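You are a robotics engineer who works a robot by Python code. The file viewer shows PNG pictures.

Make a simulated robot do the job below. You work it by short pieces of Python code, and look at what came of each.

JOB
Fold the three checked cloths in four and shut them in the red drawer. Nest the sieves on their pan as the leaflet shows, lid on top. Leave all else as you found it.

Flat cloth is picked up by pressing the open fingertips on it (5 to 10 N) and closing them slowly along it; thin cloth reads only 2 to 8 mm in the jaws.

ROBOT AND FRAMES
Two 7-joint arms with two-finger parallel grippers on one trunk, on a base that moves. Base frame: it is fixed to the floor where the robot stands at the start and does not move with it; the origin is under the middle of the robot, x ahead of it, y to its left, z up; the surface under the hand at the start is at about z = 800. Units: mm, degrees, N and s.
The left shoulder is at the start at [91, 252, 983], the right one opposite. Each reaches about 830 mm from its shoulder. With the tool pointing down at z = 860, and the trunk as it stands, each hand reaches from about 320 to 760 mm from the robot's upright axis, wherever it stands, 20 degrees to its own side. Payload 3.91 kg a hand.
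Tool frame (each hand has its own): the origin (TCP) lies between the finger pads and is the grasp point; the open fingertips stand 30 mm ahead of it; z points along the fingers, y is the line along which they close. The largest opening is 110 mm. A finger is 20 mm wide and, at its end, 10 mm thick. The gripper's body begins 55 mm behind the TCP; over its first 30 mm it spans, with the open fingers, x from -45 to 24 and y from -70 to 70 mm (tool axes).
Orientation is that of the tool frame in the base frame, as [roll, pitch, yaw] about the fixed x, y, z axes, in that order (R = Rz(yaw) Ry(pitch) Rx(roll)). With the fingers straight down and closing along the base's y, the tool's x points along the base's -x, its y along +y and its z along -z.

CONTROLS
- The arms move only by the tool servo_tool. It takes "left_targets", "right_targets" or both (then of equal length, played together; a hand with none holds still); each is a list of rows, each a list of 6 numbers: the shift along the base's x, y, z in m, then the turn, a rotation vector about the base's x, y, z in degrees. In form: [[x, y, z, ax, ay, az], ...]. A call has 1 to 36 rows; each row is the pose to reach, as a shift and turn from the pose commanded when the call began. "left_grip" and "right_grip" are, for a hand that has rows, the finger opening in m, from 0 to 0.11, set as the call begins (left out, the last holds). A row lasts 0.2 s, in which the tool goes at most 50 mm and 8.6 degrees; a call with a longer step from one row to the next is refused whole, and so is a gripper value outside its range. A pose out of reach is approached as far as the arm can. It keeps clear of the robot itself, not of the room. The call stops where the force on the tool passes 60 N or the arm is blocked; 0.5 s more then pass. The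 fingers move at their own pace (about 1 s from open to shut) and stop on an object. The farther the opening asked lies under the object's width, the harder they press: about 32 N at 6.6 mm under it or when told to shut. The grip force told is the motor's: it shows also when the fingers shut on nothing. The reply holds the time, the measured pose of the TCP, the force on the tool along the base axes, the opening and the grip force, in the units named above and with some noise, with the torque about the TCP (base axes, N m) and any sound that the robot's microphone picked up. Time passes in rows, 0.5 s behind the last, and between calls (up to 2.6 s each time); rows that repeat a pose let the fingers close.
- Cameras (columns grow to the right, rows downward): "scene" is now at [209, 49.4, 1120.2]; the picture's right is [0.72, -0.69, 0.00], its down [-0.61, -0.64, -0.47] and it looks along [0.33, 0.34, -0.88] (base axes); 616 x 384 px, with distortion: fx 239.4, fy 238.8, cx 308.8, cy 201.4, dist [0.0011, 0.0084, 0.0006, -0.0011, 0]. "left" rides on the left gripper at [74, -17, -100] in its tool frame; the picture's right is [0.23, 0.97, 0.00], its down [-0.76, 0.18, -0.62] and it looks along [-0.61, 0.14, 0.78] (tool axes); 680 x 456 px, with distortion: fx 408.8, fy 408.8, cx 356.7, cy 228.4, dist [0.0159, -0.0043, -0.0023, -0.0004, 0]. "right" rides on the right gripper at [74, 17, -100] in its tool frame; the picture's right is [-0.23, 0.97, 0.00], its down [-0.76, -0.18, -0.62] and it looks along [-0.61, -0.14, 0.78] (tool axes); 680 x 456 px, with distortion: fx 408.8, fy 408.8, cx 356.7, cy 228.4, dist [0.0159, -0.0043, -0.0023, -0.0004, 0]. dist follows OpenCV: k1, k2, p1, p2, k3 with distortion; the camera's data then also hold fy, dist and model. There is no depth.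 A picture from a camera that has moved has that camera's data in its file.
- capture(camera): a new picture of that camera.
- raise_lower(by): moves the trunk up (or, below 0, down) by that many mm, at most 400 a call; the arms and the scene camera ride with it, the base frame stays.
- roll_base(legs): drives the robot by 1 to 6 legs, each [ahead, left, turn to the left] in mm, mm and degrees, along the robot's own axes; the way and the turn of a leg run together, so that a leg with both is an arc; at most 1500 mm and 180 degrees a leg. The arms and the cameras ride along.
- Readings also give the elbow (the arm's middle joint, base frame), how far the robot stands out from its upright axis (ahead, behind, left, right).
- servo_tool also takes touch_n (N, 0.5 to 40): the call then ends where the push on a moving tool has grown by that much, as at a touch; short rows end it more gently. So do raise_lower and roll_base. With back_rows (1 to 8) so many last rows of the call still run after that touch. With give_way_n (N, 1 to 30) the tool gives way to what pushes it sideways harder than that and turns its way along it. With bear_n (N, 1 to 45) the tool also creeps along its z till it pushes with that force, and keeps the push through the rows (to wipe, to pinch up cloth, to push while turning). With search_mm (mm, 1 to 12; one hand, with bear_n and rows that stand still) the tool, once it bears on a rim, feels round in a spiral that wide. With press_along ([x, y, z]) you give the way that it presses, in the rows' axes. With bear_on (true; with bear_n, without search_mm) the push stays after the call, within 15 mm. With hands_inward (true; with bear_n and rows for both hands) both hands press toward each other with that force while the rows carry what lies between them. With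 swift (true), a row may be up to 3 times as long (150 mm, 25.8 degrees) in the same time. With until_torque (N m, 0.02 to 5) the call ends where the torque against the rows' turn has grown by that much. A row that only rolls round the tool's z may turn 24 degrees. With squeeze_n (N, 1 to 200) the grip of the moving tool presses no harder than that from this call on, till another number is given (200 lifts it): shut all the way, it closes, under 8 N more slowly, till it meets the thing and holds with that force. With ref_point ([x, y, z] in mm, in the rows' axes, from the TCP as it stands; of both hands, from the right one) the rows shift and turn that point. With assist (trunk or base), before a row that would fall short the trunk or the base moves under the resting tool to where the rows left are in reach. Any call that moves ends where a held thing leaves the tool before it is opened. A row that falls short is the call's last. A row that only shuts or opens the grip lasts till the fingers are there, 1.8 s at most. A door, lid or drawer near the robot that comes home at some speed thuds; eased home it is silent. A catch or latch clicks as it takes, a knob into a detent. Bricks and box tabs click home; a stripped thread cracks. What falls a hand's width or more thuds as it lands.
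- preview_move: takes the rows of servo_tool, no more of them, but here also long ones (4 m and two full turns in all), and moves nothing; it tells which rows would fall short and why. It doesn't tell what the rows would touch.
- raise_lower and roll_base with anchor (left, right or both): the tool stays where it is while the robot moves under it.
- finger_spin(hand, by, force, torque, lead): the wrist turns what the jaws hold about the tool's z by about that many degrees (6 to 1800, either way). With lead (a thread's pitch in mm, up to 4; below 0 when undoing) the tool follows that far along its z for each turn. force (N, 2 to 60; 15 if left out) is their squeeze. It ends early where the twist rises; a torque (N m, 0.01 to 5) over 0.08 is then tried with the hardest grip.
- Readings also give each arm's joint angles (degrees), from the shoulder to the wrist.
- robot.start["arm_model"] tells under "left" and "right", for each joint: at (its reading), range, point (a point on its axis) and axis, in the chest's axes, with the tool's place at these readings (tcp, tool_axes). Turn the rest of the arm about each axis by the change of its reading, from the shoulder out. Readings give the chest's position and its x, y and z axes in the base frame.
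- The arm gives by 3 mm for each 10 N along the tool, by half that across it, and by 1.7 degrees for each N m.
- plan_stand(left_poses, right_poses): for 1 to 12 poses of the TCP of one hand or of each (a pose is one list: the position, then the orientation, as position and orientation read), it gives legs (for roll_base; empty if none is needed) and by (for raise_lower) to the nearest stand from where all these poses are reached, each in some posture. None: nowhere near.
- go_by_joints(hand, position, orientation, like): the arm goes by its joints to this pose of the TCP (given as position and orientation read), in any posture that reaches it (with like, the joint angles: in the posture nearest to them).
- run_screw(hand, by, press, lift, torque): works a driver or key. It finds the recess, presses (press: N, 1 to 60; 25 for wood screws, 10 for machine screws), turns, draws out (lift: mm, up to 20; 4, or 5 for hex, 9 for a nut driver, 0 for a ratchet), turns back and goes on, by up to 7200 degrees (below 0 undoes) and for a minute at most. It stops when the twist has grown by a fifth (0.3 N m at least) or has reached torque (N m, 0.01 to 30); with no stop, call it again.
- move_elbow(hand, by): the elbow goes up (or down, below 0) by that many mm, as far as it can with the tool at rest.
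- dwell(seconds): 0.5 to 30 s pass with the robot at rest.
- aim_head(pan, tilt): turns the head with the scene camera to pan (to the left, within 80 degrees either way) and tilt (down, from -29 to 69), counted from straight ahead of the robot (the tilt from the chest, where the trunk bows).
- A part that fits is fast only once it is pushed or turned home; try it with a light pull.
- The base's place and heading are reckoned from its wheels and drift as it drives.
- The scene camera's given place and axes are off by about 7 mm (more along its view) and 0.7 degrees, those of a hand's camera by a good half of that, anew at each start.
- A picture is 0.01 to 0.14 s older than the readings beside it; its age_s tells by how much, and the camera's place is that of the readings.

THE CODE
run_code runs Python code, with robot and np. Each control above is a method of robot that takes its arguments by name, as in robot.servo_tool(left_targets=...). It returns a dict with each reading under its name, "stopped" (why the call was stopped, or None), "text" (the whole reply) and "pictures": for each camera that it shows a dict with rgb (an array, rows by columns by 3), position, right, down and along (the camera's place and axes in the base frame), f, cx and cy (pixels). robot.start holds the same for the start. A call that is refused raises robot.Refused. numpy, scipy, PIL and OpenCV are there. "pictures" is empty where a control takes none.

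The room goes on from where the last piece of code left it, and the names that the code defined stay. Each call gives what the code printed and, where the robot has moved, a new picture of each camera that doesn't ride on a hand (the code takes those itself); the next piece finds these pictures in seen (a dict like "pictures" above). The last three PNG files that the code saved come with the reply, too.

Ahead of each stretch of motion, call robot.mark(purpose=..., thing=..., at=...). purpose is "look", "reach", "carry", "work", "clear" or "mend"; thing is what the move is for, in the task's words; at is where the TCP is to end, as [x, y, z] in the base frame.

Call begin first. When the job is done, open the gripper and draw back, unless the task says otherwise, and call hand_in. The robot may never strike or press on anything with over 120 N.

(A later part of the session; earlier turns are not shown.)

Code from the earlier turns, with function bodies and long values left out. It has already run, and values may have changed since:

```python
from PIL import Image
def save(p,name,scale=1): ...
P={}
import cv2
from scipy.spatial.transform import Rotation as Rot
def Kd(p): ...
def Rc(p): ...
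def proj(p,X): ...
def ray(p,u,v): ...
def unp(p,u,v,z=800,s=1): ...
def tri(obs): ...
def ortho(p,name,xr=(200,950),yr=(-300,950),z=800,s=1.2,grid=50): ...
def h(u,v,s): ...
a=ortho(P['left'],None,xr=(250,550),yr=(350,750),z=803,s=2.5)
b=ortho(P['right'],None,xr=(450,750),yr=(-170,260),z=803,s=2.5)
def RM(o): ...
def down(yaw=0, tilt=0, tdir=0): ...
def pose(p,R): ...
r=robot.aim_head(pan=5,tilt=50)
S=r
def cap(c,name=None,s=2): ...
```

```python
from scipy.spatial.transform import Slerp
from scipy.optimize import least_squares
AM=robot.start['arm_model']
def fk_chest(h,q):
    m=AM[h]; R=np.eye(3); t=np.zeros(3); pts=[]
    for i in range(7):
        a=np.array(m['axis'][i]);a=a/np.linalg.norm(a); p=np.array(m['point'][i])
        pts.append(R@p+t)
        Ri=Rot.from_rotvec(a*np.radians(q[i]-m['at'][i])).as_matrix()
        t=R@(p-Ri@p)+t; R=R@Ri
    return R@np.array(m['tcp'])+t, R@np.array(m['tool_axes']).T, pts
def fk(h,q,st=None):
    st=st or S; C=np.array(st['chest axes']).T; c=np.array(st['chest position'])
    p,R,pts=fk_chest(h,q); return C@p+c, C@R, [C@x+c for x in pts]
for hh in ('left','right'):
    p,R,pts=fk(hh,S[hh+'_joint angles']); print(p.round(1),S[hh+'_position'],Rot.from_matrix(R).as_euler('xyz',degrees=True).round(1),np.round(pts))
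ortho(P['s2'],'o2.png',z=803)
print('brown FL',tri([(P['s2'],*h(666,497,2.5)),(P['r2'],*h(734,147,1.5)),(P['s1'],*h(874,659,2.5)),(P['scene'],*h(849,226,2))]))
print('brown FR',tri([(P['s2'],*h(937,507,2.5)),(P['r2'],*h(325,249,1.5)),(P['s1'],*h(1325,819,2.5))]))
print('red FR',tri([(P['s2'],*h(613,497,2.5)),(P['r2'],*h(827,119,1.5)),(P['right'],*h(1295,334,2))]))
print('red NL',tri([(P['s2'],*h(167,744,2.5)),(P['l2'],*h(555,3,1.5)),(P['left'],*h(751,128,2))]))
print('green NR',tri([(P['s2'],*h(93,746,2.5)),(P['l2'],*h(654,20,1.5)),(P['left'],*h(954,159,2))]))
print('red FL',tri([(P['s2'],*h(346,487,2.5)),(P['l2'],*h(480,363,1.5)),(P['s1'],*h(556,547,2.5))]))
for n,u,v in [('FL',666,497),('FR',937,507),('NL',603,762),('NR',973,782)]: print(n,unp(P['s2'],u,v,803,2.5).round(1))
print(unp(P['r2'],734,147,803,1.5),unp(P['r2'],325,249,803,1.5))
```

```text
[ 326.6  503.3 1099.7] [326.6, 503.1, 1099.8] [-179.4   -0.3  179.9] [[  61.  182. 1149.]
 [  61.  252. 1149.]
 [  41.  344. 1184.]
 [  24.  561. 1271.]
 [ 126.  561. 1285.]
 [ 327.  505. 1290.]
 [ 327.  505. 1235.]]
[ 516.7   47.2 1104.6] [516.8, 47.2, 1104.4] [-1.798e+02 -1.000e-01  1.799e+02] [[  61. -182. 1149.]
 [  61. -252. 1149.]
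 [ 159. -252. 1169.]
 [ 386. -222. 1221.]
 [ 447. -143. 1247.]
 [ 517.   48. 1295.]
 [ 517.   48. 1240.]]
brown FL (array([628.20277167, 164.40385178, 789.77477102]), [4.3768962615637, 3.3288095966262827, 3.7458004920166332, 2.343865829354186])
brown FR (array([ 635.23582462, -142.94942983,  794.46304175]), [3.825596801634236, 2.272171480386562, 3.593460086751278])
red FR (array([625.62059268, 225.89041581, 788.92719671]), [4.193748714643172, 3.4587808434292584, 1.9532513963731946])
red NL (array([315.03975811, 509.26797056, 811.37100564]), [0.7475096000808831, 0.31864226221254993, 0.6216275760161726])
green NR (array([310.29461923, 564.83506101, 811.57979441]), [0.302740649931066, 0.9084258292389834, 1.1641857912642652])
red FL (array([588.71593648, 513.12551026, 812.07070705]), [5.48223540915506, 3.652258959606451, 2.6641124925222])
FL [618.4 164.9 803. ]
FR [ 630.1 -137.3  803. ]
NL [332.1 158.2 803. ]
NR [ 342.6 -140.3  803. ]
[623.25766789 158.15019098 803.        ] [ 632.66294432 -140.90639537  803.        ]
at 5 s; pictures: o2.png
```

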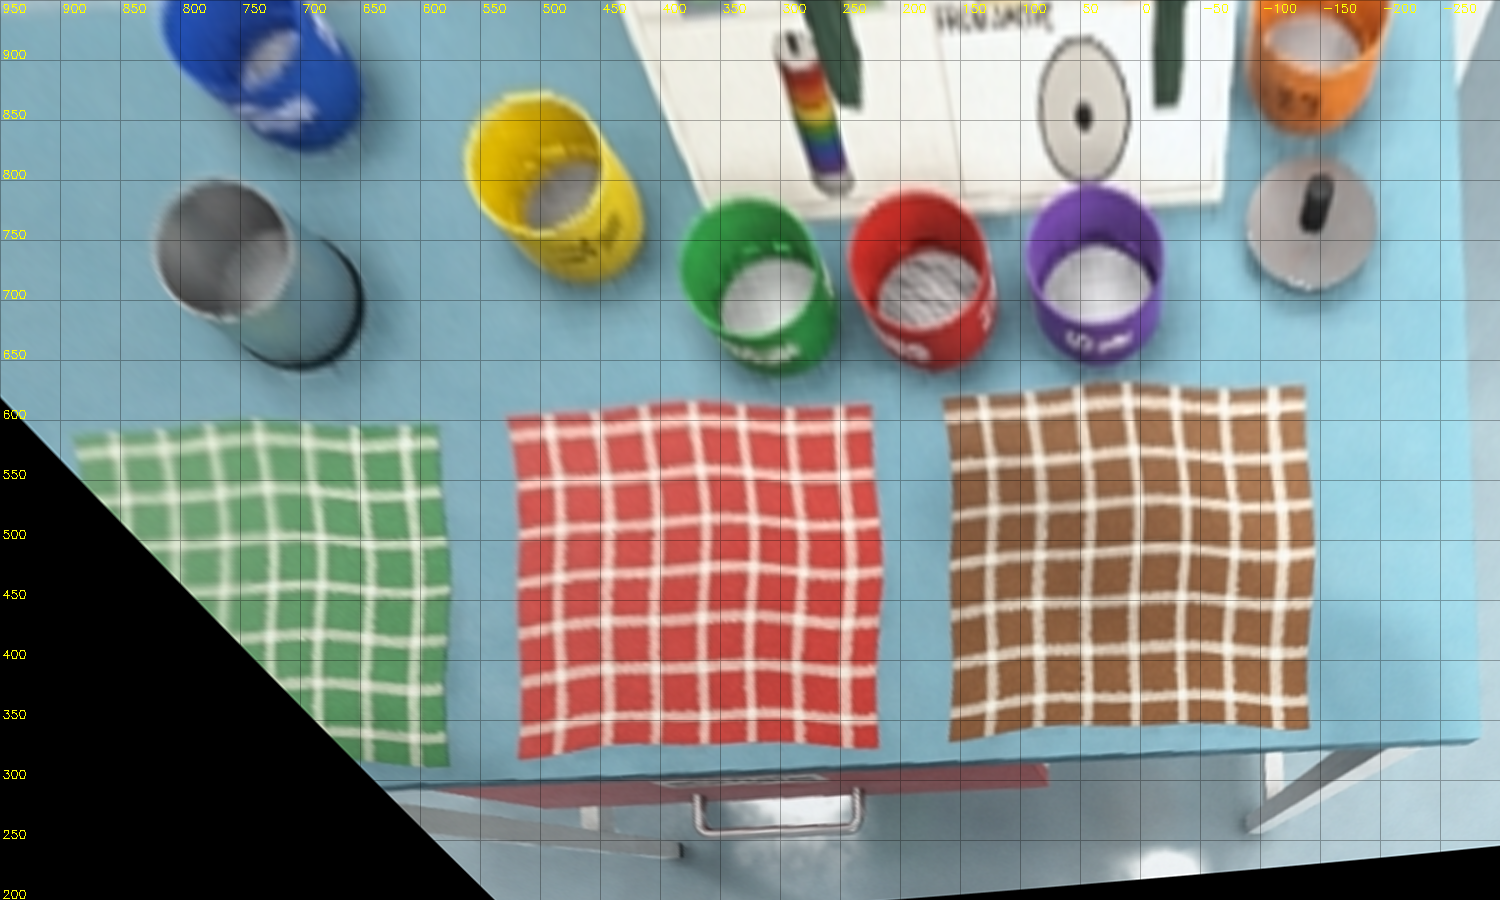

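```python
from scipy.interpolate import PchipInterpolator, CubicSpline
def cur(hh,st=None):
    st=st or S; return np.array(st[hh+'_position'],float),RM(st[hh+'_orientation'])
def dense(start,wps,n=300,smooth=True):
    ps=[start[0]]+[np.array(w[0],float) for w in wps]; Rs=[start[1]]
    for w in wps: Rs.append(w[1] if w[1] is not None else Rs[-1])
    d=[max(np.linalg.norm(ps[i+1]-ps[i])/45,np.degrees((Rs[i+1]*Rs[i].inv()).magnitude())/8,1e-3) for i in range(len(wps))]
    return np.array(ps),Rs,np.array(d)
def plan(left=None,right=None,v=45,w=8,ease=True,n=None,st=None,smooth=True):
    H={k:dense(cur(k,st),x) for k,x in (('left',left),('right',right)) if x}
    same=len({len(x[2]) for x in H.values()})==1
    dm=np.max([x[2] for x in H.values()],0) if same else None
    u=np.linspace(0,1,400); D={}; cost=np.zeros(399)
    for k,(ps,Rs,d) in H.items():
        t=np.r_[0,np.cumsum(dm if same else d)]; t=t/t[-1]; t[-1]=1
        fp=PchipInterpolator(t,ps) if smooth and len(ps)>2 else (lambda x,t=t,ps=ps: np.stack([np.interp(x,t,ps[:,j]) for j in range(3)],-1))
        fr=Slerp(t,Rot.concatenate(Rs)); D[k]=(fp,fr)
        pp=fp(u); rr=fr(u)
        cost=np.maximum(cost,np.maximum(np.linalg.norm(np.diff(pp,axis=0),axis=1)/v,np.degrees((rr[1:]*rr[:-1].inv()).magnitude())/w))
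    c=np.r_[0,np.cumsum(cost+1e-9)]
    N=n or max(1,int(np.ceil(c[-1]+(1.2 if ease and c[-1]>1.5 else 0))))
    wt=np.ones(N)
    if ease and N>=3: wt[0]=.5;wt[-1]=.4
    uu=np.interp(np.cumsum(wt)/wt.sum()*c[-1],c,u); uu=np.clip(uu,0,1)
    out={}
    for k,(fp,fr) in D.items():
        p0,R0=cur(k,st)
        out[k+'_targets']=np.c_[(fp(uu)-p0)/1000,(fr(uu)*R0.inv()).as_rotvec(degrees=True)].round(5).tolist()
    return out
def brief(r,hs=('left','right')):
    s='t=%.1f stopped=%s'%(r['time_s'],r['stopped'])
    for k in hs: s+='\n %s p=%s o=%s F=%s w=%s gf=%s q=%s'%(k,r[k+'_position'],r[k+'_orientation'],r[k+'_force'],r[k+'_grip_width'],r[k+'_gripper_force'],np.round(r[k+'_joint angles']).astype(int).tolist())
    known=('time_s','left_','right_','trunk travel','robot x','stands out','chest','head pan')
    ex=[l for l in r['text'].split('\n') if not l.startswith(known)]
    print(s+('\n '+' | '.join(ex) if ex else ''))
def servo(quiet=False,**kw):
    global S
    r=robot.servo_tool(**kw); S=r
    if not quiet or r['stopped']: brief(r,[k for k in('left','right') if k+'_targets' in kw])
    return r
def go(left=None,right=None,v=45,w=8,ease=True,n=None,smooth=True,hold=0,**kw):
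    rows=plan(left,right,v,w,ease,n,smooth=smooth)
    for k in rows: rows[k]+= [rows[k][-1]]*hold
    return servo(**rows,**kw)
def prev(left=None,right=None,**kw):
    rows=plan(left,right,**kw); r=robot.preview_move(**rows); print(len(list(rows.values())[0]),'rows:',r['text'])
Y=down(-88)
prev(left=[([594,138,900],Y),([594,138,833],Y),([500,138,950],down(-88,20,0)),([370,138,870],down(-88,50,0))],
     right=[([604,-117,900],Y),([604,-117,833],Y),([510,-117,950],down(-88,20,0)),([380,-117,870],down(-88,50,0))])
```

```text
24 rows: left hand would fall short: row 11, 12, 13, 14, 15, 16, 17, 23, 24 (row 11: joint 2 at its end (1 is at the shoulder); short by 28.0 mm and 6.0 degrees; the last pose is in reach with the trunk moved by 50.0 mm; with assist the robot looks for a place from which the rows are in reach)
at 5 s; pictures: scene
```

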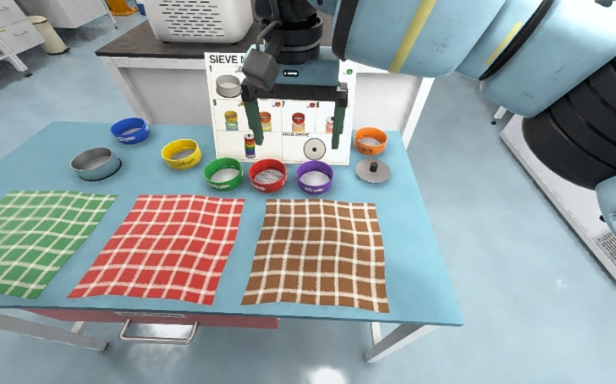

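```python
def ik(hh,p,R,q0,st=None,wreg=0.02,qref=None):
    lo,hi=np.array(AM[hh]['range']).T; Rm=R.as_matrix(); qref=np.array(q0 if qref is None else qref,float)
    def f(q):
        pp,RR,_=fk(hh,q,st); return np.r_[pp-p,3*Rot.from_matrix(RR@Rm.T).as_rotvec(degrees=True),wreg*(q-qref)]
    s=least_squares(f,np.clip(q0,lo+1.1,hi-1.1),bounds=(lo+1,hi-1),max_nfev=60)
    return s.x,np.linalg.norm(s.fun[:6])
def iks(hh,p,R,n=25,st=None):
    lo,hi=np.array(AM[hh]['range']).T; rng=np.random.default_rng(0); out=[]
    for i in range(n):
        q,e=ik(hh,np.array(p,float),R,rng.uniform(lo,hi),st,qref=(lo+hi)/2)
        if e<2 and not any(np.abs(q-o).max()<8 for o in out): out.append(q)
    for q in out: print(hh,q.round().astype(int).tolist(),'elbow',fk(hh,q,st)[2][3].round(),'margin',np.minimum(q-lo,hi-q).min().round())
    return out
for pp,RR in [([594,138,833],Y),([370,138,870],down(-88,50,0))]:
    print(pp);iks('left',pp,RR)
for pp,RR in [([604,-117,833],Y),([380,-117,870],down(-88,50,0))]:
    print(pp);iks('right',pp,RR)
```

```text
[594, 138, 833]
left [111, 21, -105, 70, -88, 72, 142] elbow [ 381.  342. 1115.] margin 30.0
left [98, 21, -82, 70, -106, 86, 140] elbow [ 368.  346. 1055.] margin 29.0
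left [78, 11, -43, 70, 40, -105, -53] elbow [336. 296. 964.] margin 10.0
left [69, -22, 12, 70, 154, 110, 89] elbow [296. 133. 943.] margin 1.0
[370, 138, 870]
[604, -117, 833]
right [92, 15, -69, 65, 63, -92, 132] elbow [ 366. -313. 1025.] margin 23.0
right [98, 17, -80, 65, -107, 86, -45] elbow [ 373. -320. 1052.] margin 29.0
right [105, 17, -94, 65, -96, 79, -44] elbow [ 381. -322. 1085.] margin 36.0
right [71, -22, 10, 65, 156, 108, -91] elbow [ 304. -132.  953.] margin 1.0
right [78, 6, -39, 65, 35, -105, 121] elbow [ 340. -267.  965.] margin 10.0
right [110, 16, -105, 65, -88, 73, -44] elbow [ 386. -318. 1110.] margin 39.0
[380, -117, 870]
right [22, 12, -42, 141, 154, 91, -57] elbow [  61. -304.  819.] margin 3.0
right [112, 24, -126, 141, -163, 101, 36] elbow [ 373. -365. 1113.] margin 1.0
right [106, 28, -121, 141, 14, -103, -151] elbow [ 361. -384. 1082.] margin 3.0
right [10, -4, -31, 141, -30, -81, 104] elbow [  -5. -215.  823.] margin 3.0
right [0, -22, -24, 141, -31, -70, 85] elbow [ -46. -116.  863.] margin 1.0
at 5 s; pictures: none, as the robot has not moved
```

```python
robot.mark(purpose="reach",thing="brown checked cloth, far right corner",at=[604,-117,920])
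go(right=[([604,-117,920],Y)],right_grip=0.04)
P['s3']=cap('scene')
robot.mark(purpose="reach",thing="brown checked cloth, far left corner",at=[594,138,925])
q,e=ik('left',np.array([594,138,925.]),Y,[111,21,-105,70,92,-72,-38]);print(q.round(),e)
S=robot.go_by_joints(hand='left',position=[594,138,925],orientation=Y.as_euler('xyz',degrees=True).tolist(),like=q.tolist());brief(S)
P['l3']=cap('left','l.png',1.5);P['r3']=cap('right','r.png',1.5)
im=Image.fromarray(P['s3']['rgb']).crop((190,40,400,200)).resize((1260,960),Image.LANCZOS);im.save('leaf.png')
```

```text
t=8.4 stopped=None
 right p=[603.9, -117.7, 920.4] o=[-179.8, 0.0, 92.3] F=[0.0, 0.1, 0.3] w=40.5 gf=0.1 q=[113, 19, -93, 69, -90, 86, -42]
 right joints allow a turn about the tool's z of: [210.0, -130.0]
[ 119.   23. -102.   74.   96.  -80.  -37.] 0.0011516703118715044
t=12.4 stopped=None
 left p=[593.7, 137.1, 924.3] o=[-179.8, -0.2, 92.0] F=[0.1, 0.2, 0.0] w=110.0 gf=0.1 q=[118, 23, -101, 74, 95, -81, -37]
 right p=[604.1, -117.6, 919.9] o=[-179.8, 0.0, 92.4] F=[0.1, 0.0, 0.0] w=40.5 gf=0.2 q=[113, 19, -94, 69, -90, 85, -42]
at 12 s; pictures: scene, l.png, r.png, leaf.png
```

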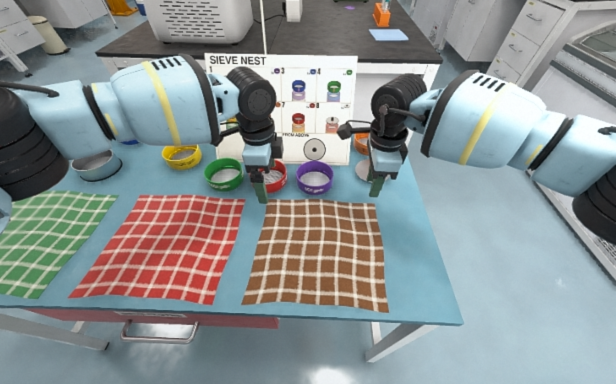

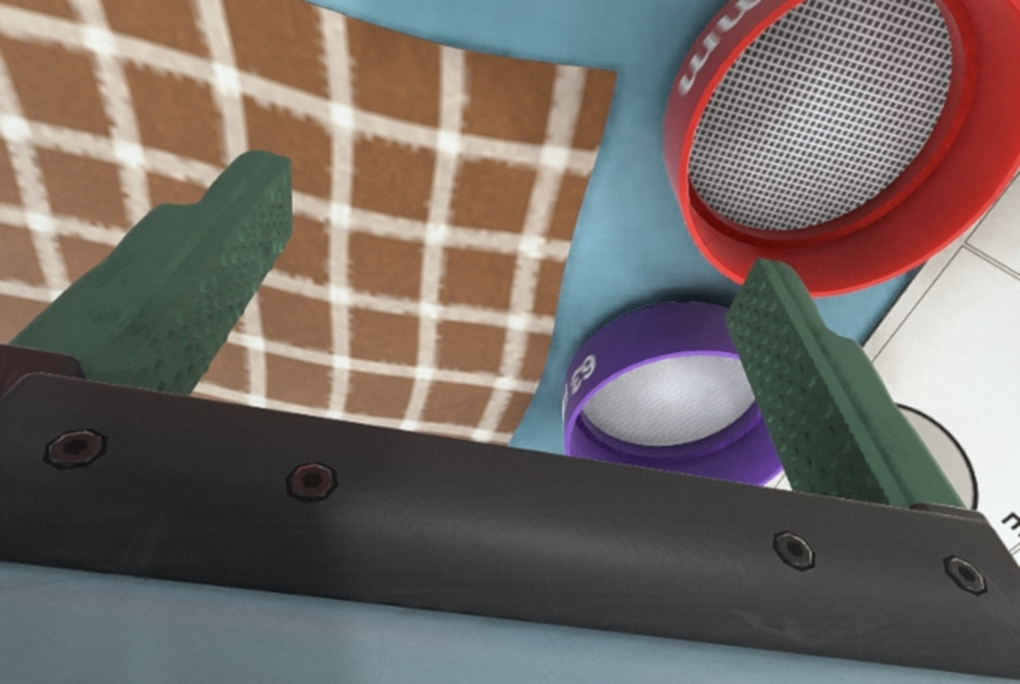

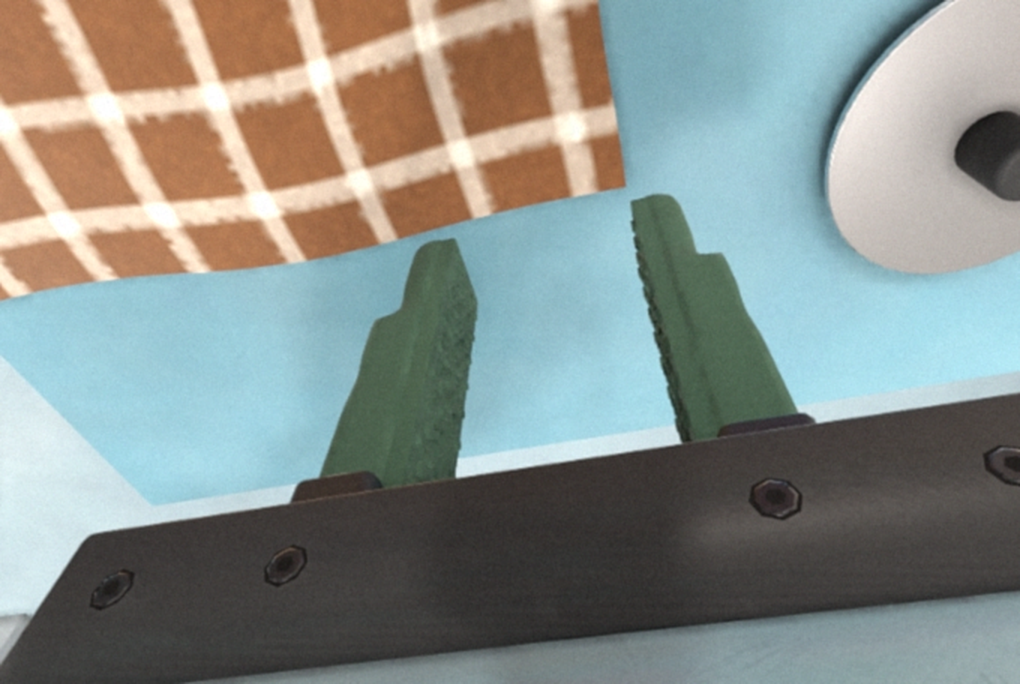

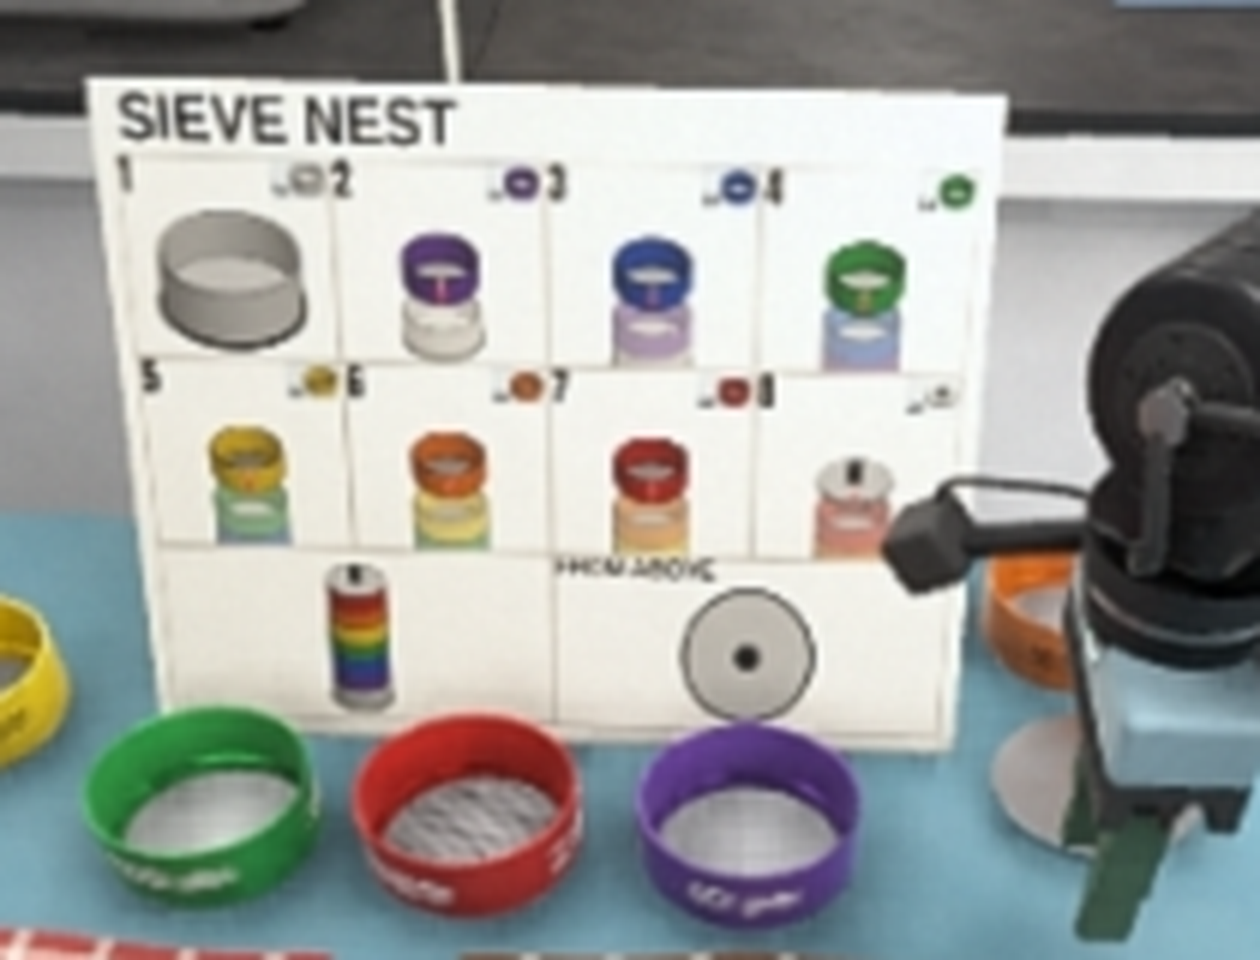

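```python
print(unp(P['l3'],617,70,802,1.5),unp(P['r3'],625,186,802,1.5))
print(tri([(P['l3'],*h(617,70,1.5)),(P['r2'],*h(734,147,1.5))]),tri([(P['r3'],*h(625,186,1.5)),(P['r2'],*h(325,249,1.5))]))
ortho(P['l3'],'a.png',xr=(500,750),yr=(0,250),z=802,s=3,grid=25);ortho(P['r3'],'b.png',xr=(500,750),yr=(-250,0),z=802,s=3,grid=25)
for t in (25,35,45):
  prev(left=[([594,138,833],Y),([490,138,945],down(-88,t/2,0)),([365,136,865],down(-88,t,0))],
     right=[([604,-117,833],Y),([500,-117,945],down(-88,t/2,0)),([375,-120,865],down(-88,t,0))])
```

```text
[616.15484057 161.90637203 802.        ] [ 633.46701527 -145.64033581  802.        ]
(array([619.56360128, 159.90397434, 802.72668413]), [4.005722616421825, 4.0057226164217825]) (array([ 633.62782612, -143.8551677 ,  801.3732673 ]), [1.8896464918844387, 1.8896464918844176])
11 rows: every row is in reach
11 rows: every row is in reach
11 rows: left hand would fall short: row 11 (row 11: joint 4 at its end (1 is at the shoulder); short by 17.0 mm and 2.0 degrees; the last pose is in reach with the trunk moved by 50.0 mm; with assist the robot looks for a place from which the rows are in reach)
at 12 s; pictures: scene, a.png, b.png
```

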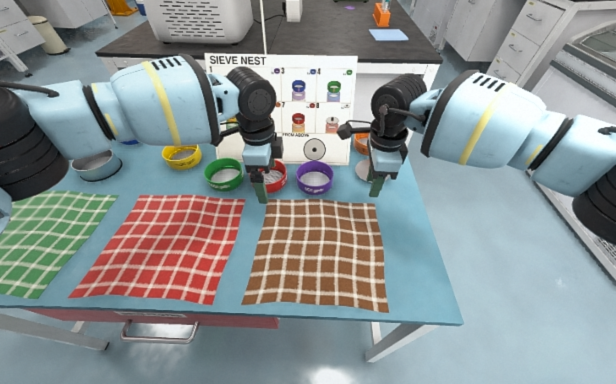

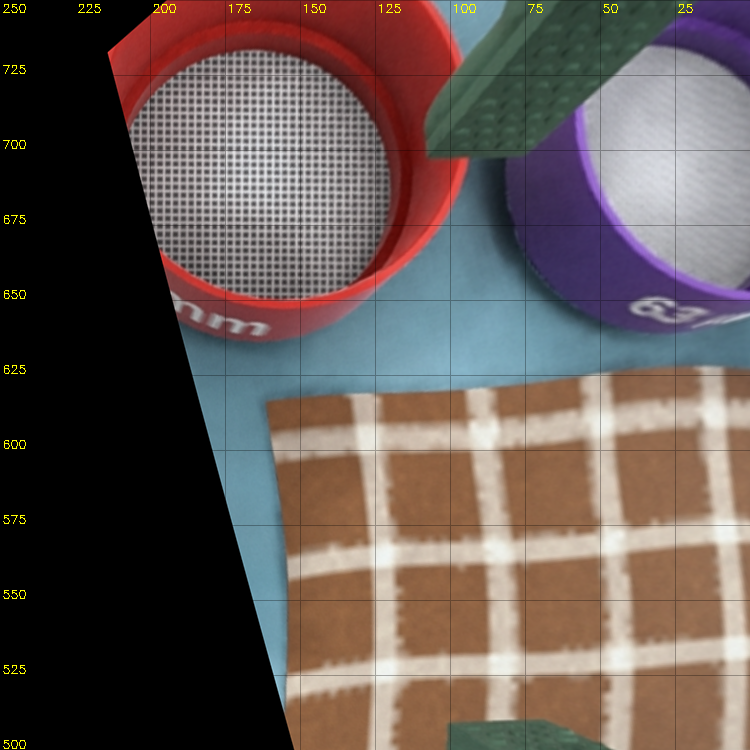

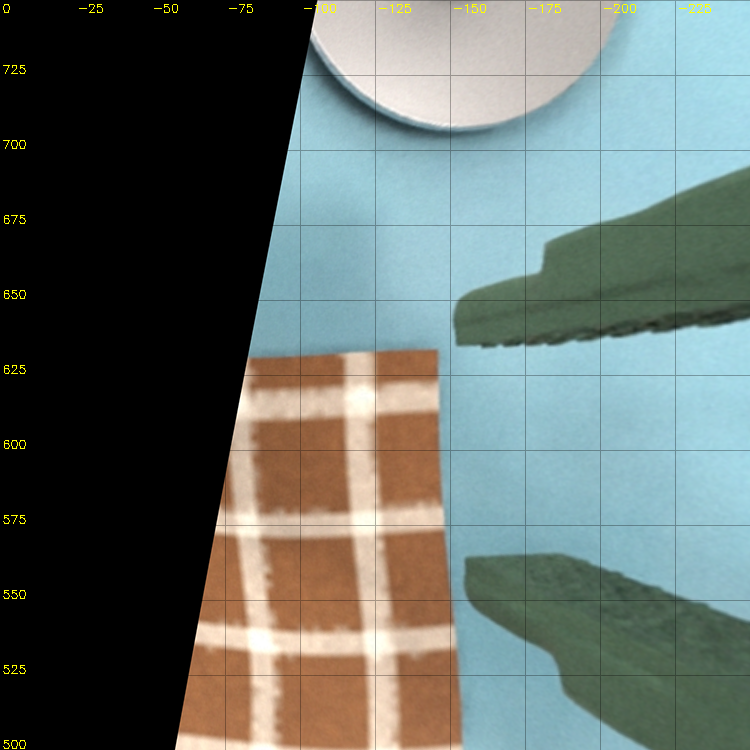

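```python
robot.mark(purpose="reach",thing="brown checked cloth, far corners",at=[591,139,832])
go(left=[([591,139,895],Y),([591,139,839],Y)],right=[([606,-124,890],Y),([606,-124,839],Y)],left_grip=0.04,v=25)
Z=[[0,0,0,0,0,0]]
servo(left_targets=Z*4,right_targets=Z*4,bear_n=7)
P['l4']=cap('left');P['r4']=cap('right')
def pair(a,b,name,s=1.2):
    im=Image.fromarray(np.hstack([a['rgb'],b['rgb']])); im.resize((int(im.width*s),int(im.height*s)),Image.LANCZOS).save(name)
pair(P['l4'],P['r4'],'a.png')
```

```text
t=13.7 stopped=None
 left p=[591.1, 140.1, 839.0] o=[179.8, 0.2, 91.9] F=[0.0, 0.0, 0.1] w=40.1 gf=0.3 q=[111, 22, -104, 72, 91, -73, -38]
 right p=[606.3, -123.7, 839.3] o=[179.7, 0.0, 91.9] F=[0.2, -0.1, 0.1] w=40.5 gf=0.0 q=[106, 18, -96, 65, -95, 78, -44]
 left joints allow a turn about the tool's z of: [130.0, -210.0] | right joints allow a turn about the tool's z of: [220.0, -120.0]
t=14.9 stopped=None
 left p=[591.0, 140.1, 830.5] o=[179.8, 0.2, 91.9] F=[0.1, 0.7, 4.7] w=40.1 gf=0.0 q=[110, 21, -104, 71, 90, -73, -38]
 right p=[606.1, -123.3, 830.2] o=[179.7, 0.0, 91.9] F=[0.2, -0.7, 6.1] w=40.3 gf=0.1 q=[105, 17, -96, 64, -95, 77, -44]
 left joints allow a turn about the tool's z of: [130.0, -210.0] | right joints allow a turn about the tool's z of: [220.0, -120.0]
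at 15 s; pictures: scene, a.png
```

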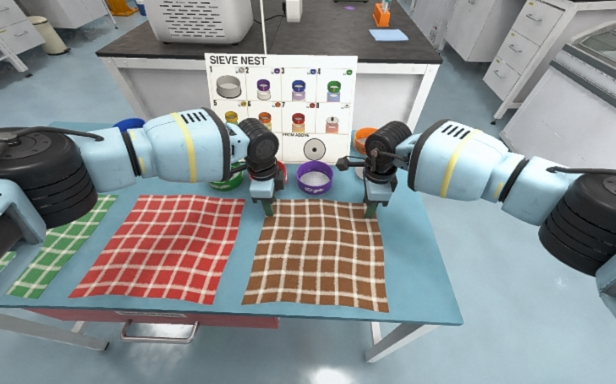

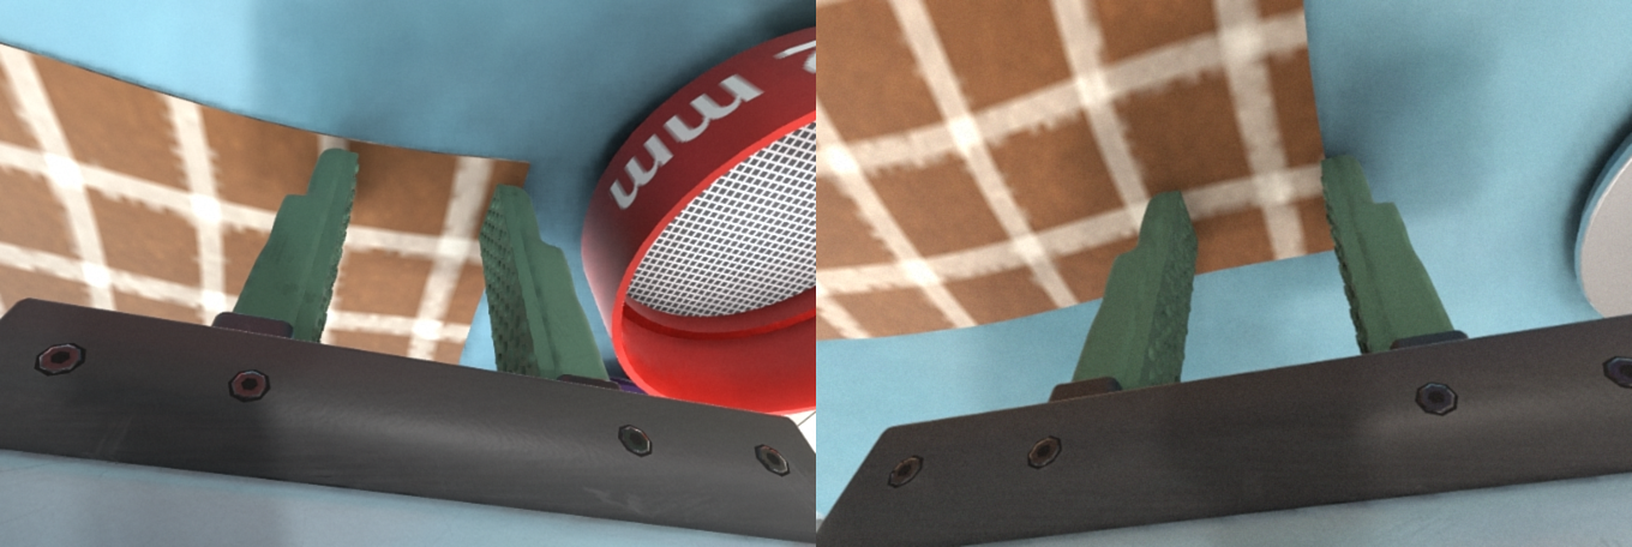

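```python
robot.mark(purpose="work",thing="brown checked cloth, pinch far corners",at=[591,139,830])
servo(left_targets=Z*6,right_targets=Z*6,bear_n=7,left_grip=0,right_grip=0,squeeze_n=25)
P['l4']=cap('left');P['r4']=cap('right');pair(P['l4'],P['r4'],'a.png')
```

```text
t=17.5 stopped=None
 left p=[591.3, 139.4, 830.4] o=[179.7, 0.3, 91.7] F=[0.1, 0.9, 7.5] w=2.4 gf=31.8 q=[110, 21, -104, 70, 90, -73, -38]
 right p=[605.5, -123.5, 830.3] o=[179.6, -0.2, 92.0] F=[-0.2, 0.3, 5.8] w=2.4 gf=31.8 q=[105, 18, -96, 64, -95, 77, -44]
 left joints allow a turn about the tool's z of: [130.0, -210.0] | right joints allow a turn about the tool's z of: [220.0, -120.0]
at 18 s; pictures: scene, a.png
```

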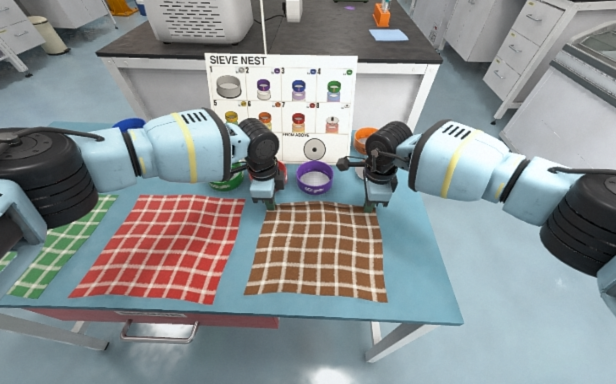

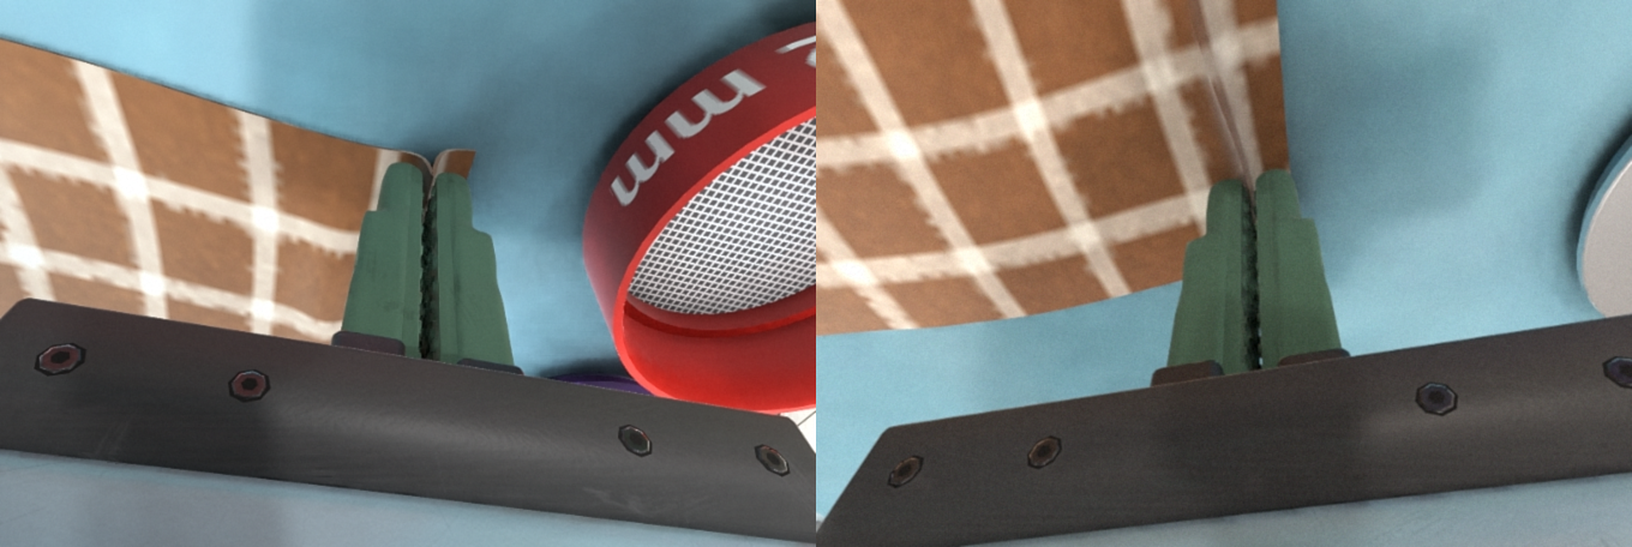

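```python
def tipw(t,R,d=30): return (np.array(t,float)-d*R.as_matrix()[:,2],R)
p=cap('scene'); 
ortho(p,'b.png',xr=(280,680),yr=(-200,220),z=801,s=2,grid=25)
robot.mark(purpose="work",thing="brown checked cloth, first fold",at=[490,138,920])
go(left=[tipw([575,139,830],down(-88,2,0)),tipw([535,138,872],down(-88,10,0)),tipw([485,137,888],down(-88,18,0))],
   right=[tipw([589,-124,830],down(-88,2,0)),tipw([547,-124,872],down(-88,10,0)),tipw([495,-125,888],down(-88,18,0))],v=22)
P['l4']=cap('left');P['r4']=cap('right');pair(P['l4'],P['r4'],'a.png')
def zoom(p,box,name,s=4):
    im=Image.fromarray(p['rgb']).crop(box); im.resize((int(im.width*s),int(im.height*s)),Image.LANCZOS).save(name)
zoom(cap('scene'),(200,130,440,340),'c.png')
```

```text
t=19.8 stopped=None
 left p=[475.8, 137.8, 913.6] o=[162.2, 0.7, 92.0] F=[-0.1, -0.4, 0.3] w=2.4 gf=31.6 q=[121, 37, -106, 119, 69, -75, -2]
 right p=[486.7, -124.6, 913.6] o=[162.1, 0.8, 91.6] F=[0.2, 0.8, 0.6] w=2.4 gf=32.1 q=[114, 35, -97, 116, -113, 81, -8]
 left joints allow a turn about the tool's z of: [180.0, -180.0] | right joints allow a turn about the tool's z of: [200.0, -170.0]
at 20 s; pictures: scene, b.png, a.png, c.png
```

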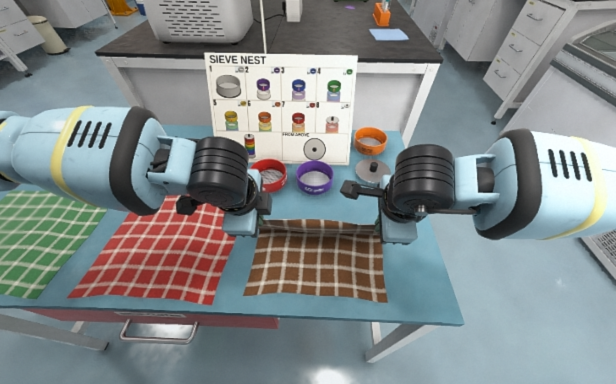

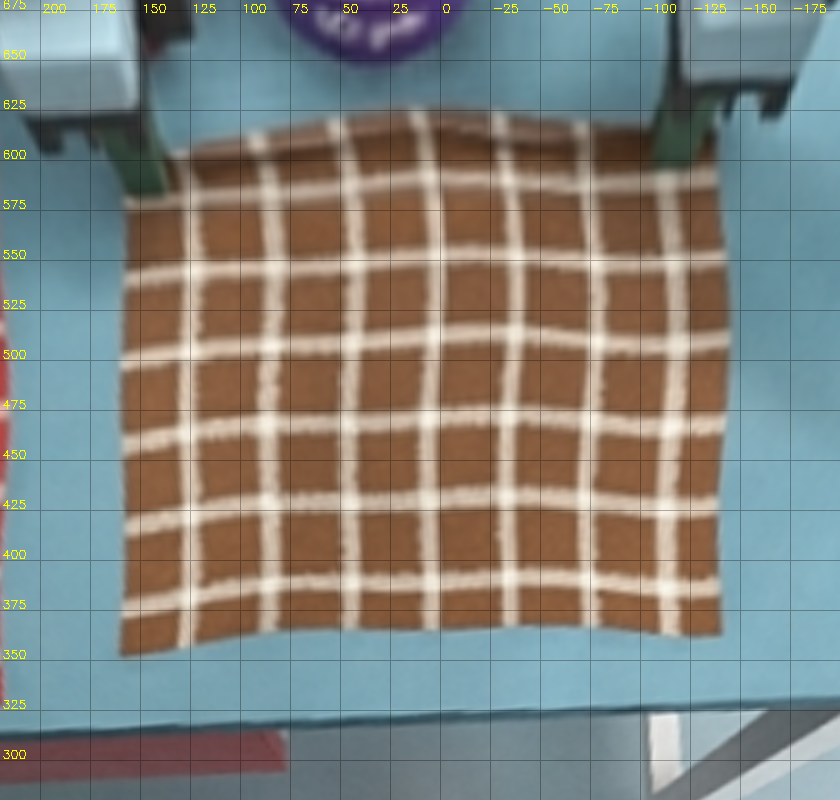

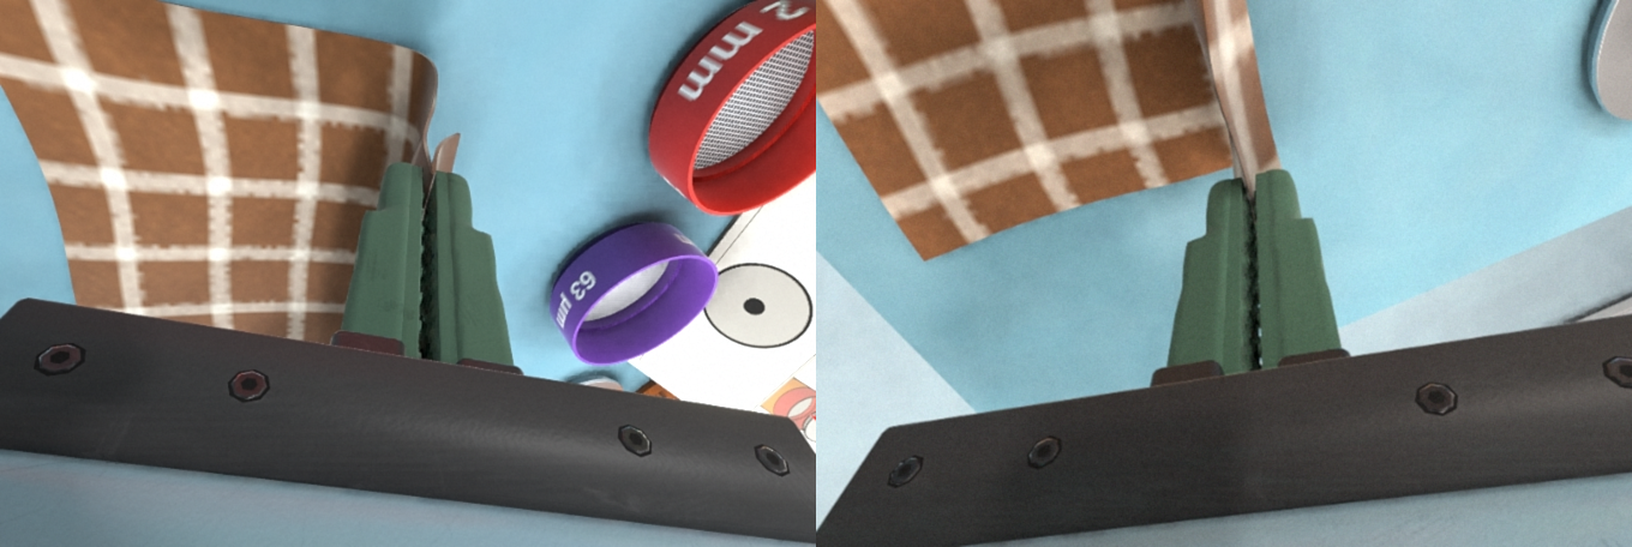

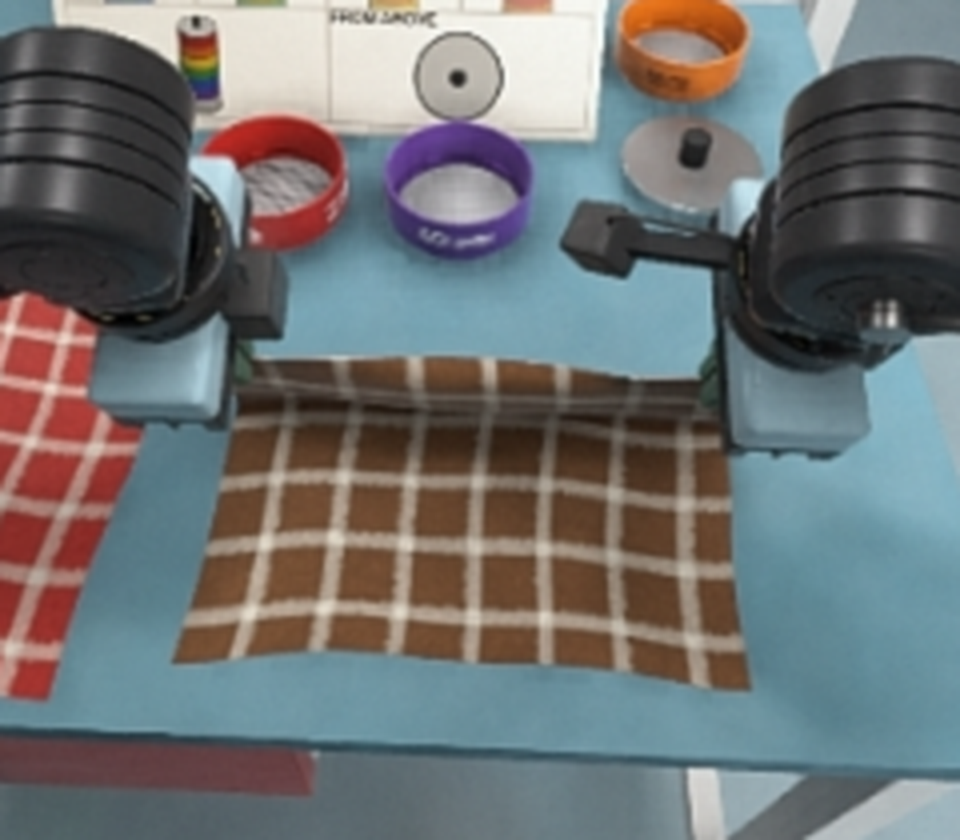

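```python
robot.mark(purpose="work",thing="brown checked cloth, first fold",at=[380,137,848])
L=[tipw([437,137,872],down(-88,27,0)),tipw([397,137,824],down(-88,36,0))]
R_=[tipw([446,-125,872],down(-88,27,0)),tipw([404,-126,824],down(-88,36,0))]
prev(left=L,right=R_,v=20)
go(left=L,right=R_,v=20)
P['l4']=cap('left');P['r4']=cap('right');pair(P['l4'],P['r4'],'a.png')
zoom(cap('scene'),(200,170,440,380),'c.png')
```

```text
8 rows: every row is in reach
t=22.2 stopped=None
 left p=[379.1, 136.2, 848.1] o=[143.8, 1.0, 91.9] F=[-0.3, -1.1, 1.0] w=2.4 gf=32.0 q=[109, 34, -119, 139, 27, -89, 28]
 right p=[385.5, -126.6, 847.6] o=[144.1, 0.8, 91.8] F=[0.5, 0.9, 0.7] w=2.4 gf=32.1 q=[102, 35, -112, 138, -153, 91, 18]
 left joints allow a turn about the tool's z of: [230.0, -240.0] | right joints allow a turn about the tool's z of: [180.0, -230.0]
at 22 s; pictures: scene, a.png, c.png
```

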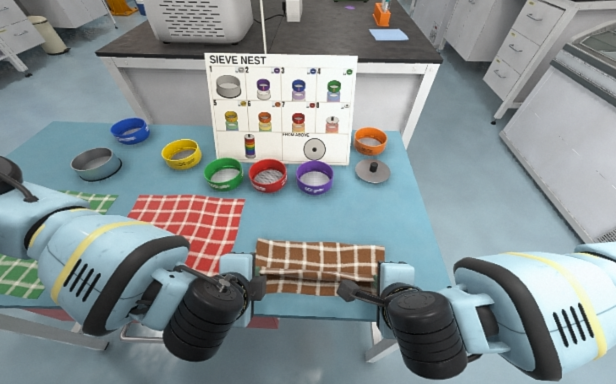

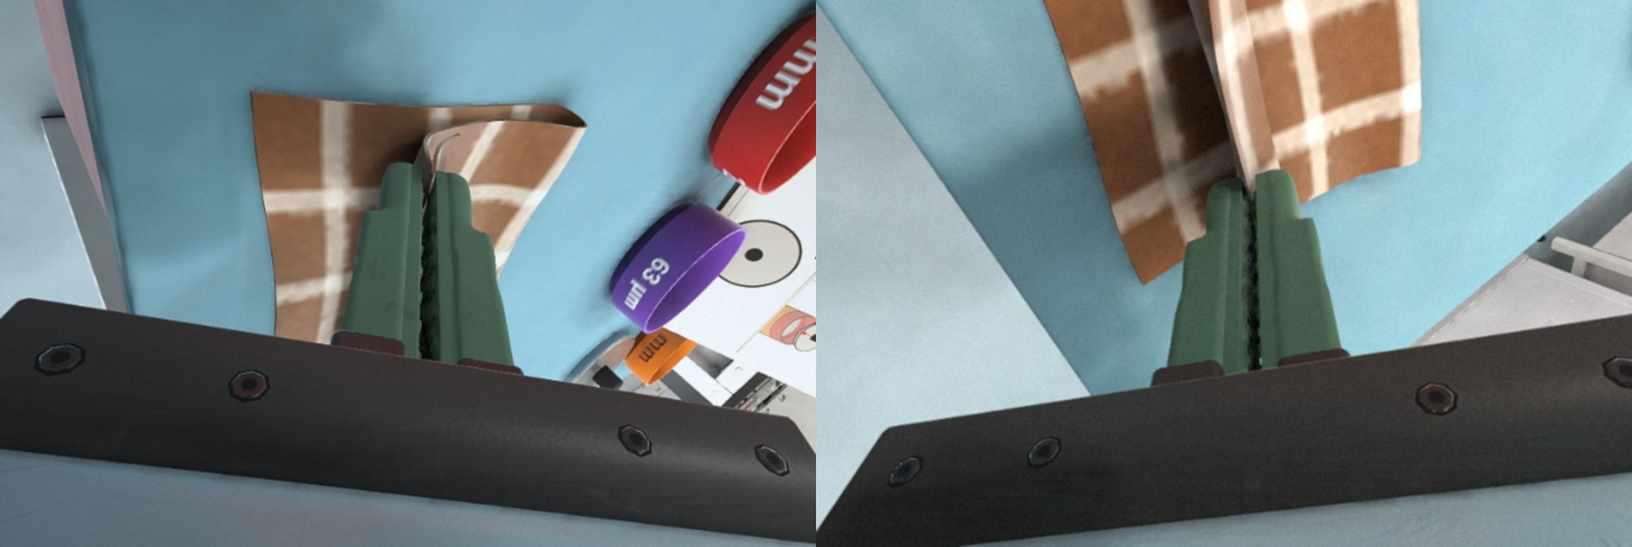

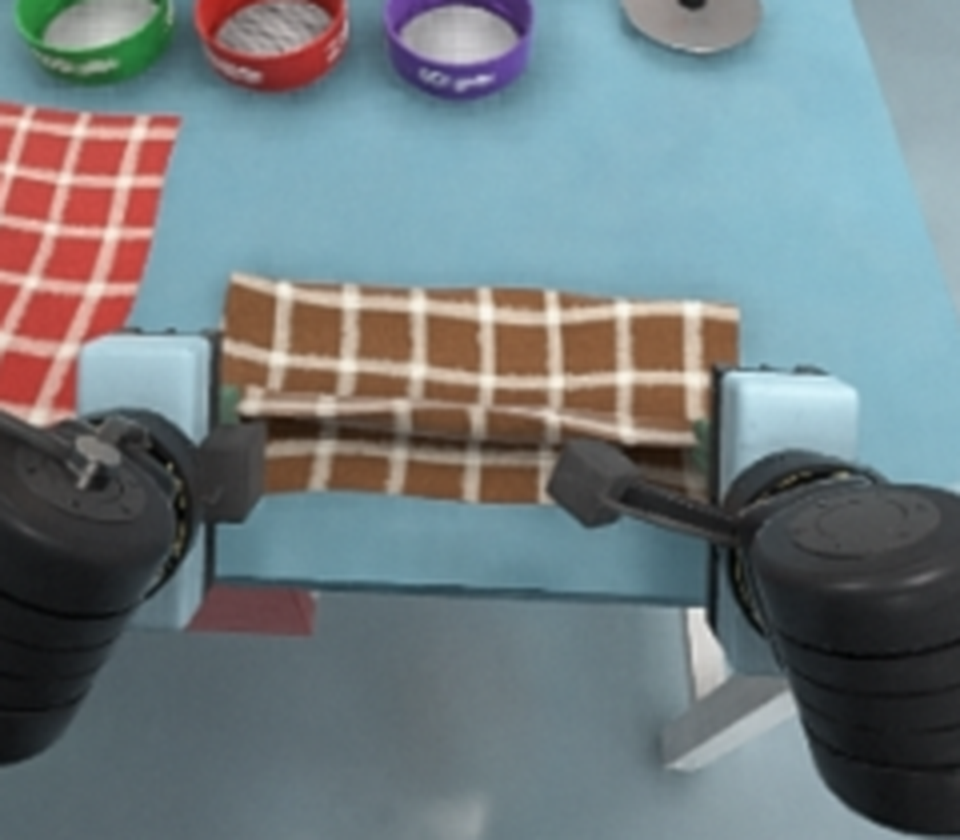

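```python
robot.mark(purpose="clear",thing="brown checked cloth",at=[379,136,852])
servo(left_targets=[[0,0,.002,0,0,0],[0,0,.004,0,0,0]],right_targets=[[0,0,.002,0,0,0],[0,0,.004,0,0,0]],left_grip=.05,right_grip=.05)
P['l4']=cap('left');P['r4']=cap('right');pair(P['l4'],P['r4'],'a.png')
zoom(cap('scene'),(200,170,440,380),'c.png')
```

```text
t=23.3 stopped=None
 left p=[378.8, 136.3, 851.9] o=[143.9, 0.9, 91.9] F=[-0.4, -0.9, 1.0] w=49.5 gf=0.0 q=[109, 34, -118, 140, 28, -90, 28]
 right p=[385.4, -126.6, 851.2] o=[144.2, 1.2, 91.8] F=[0.4, 0.7, 0.7] w=49.6 gf=0.0 q=[103, 35, -111, 138, -153, 91, 18]
 left joints allow a turn about the tool's z of: [230.0, -240.0] | right joints allow a turn about the tool's z of: [180.0, -230.0]
at 23 s; pictures: scene, a.png, c.png
```

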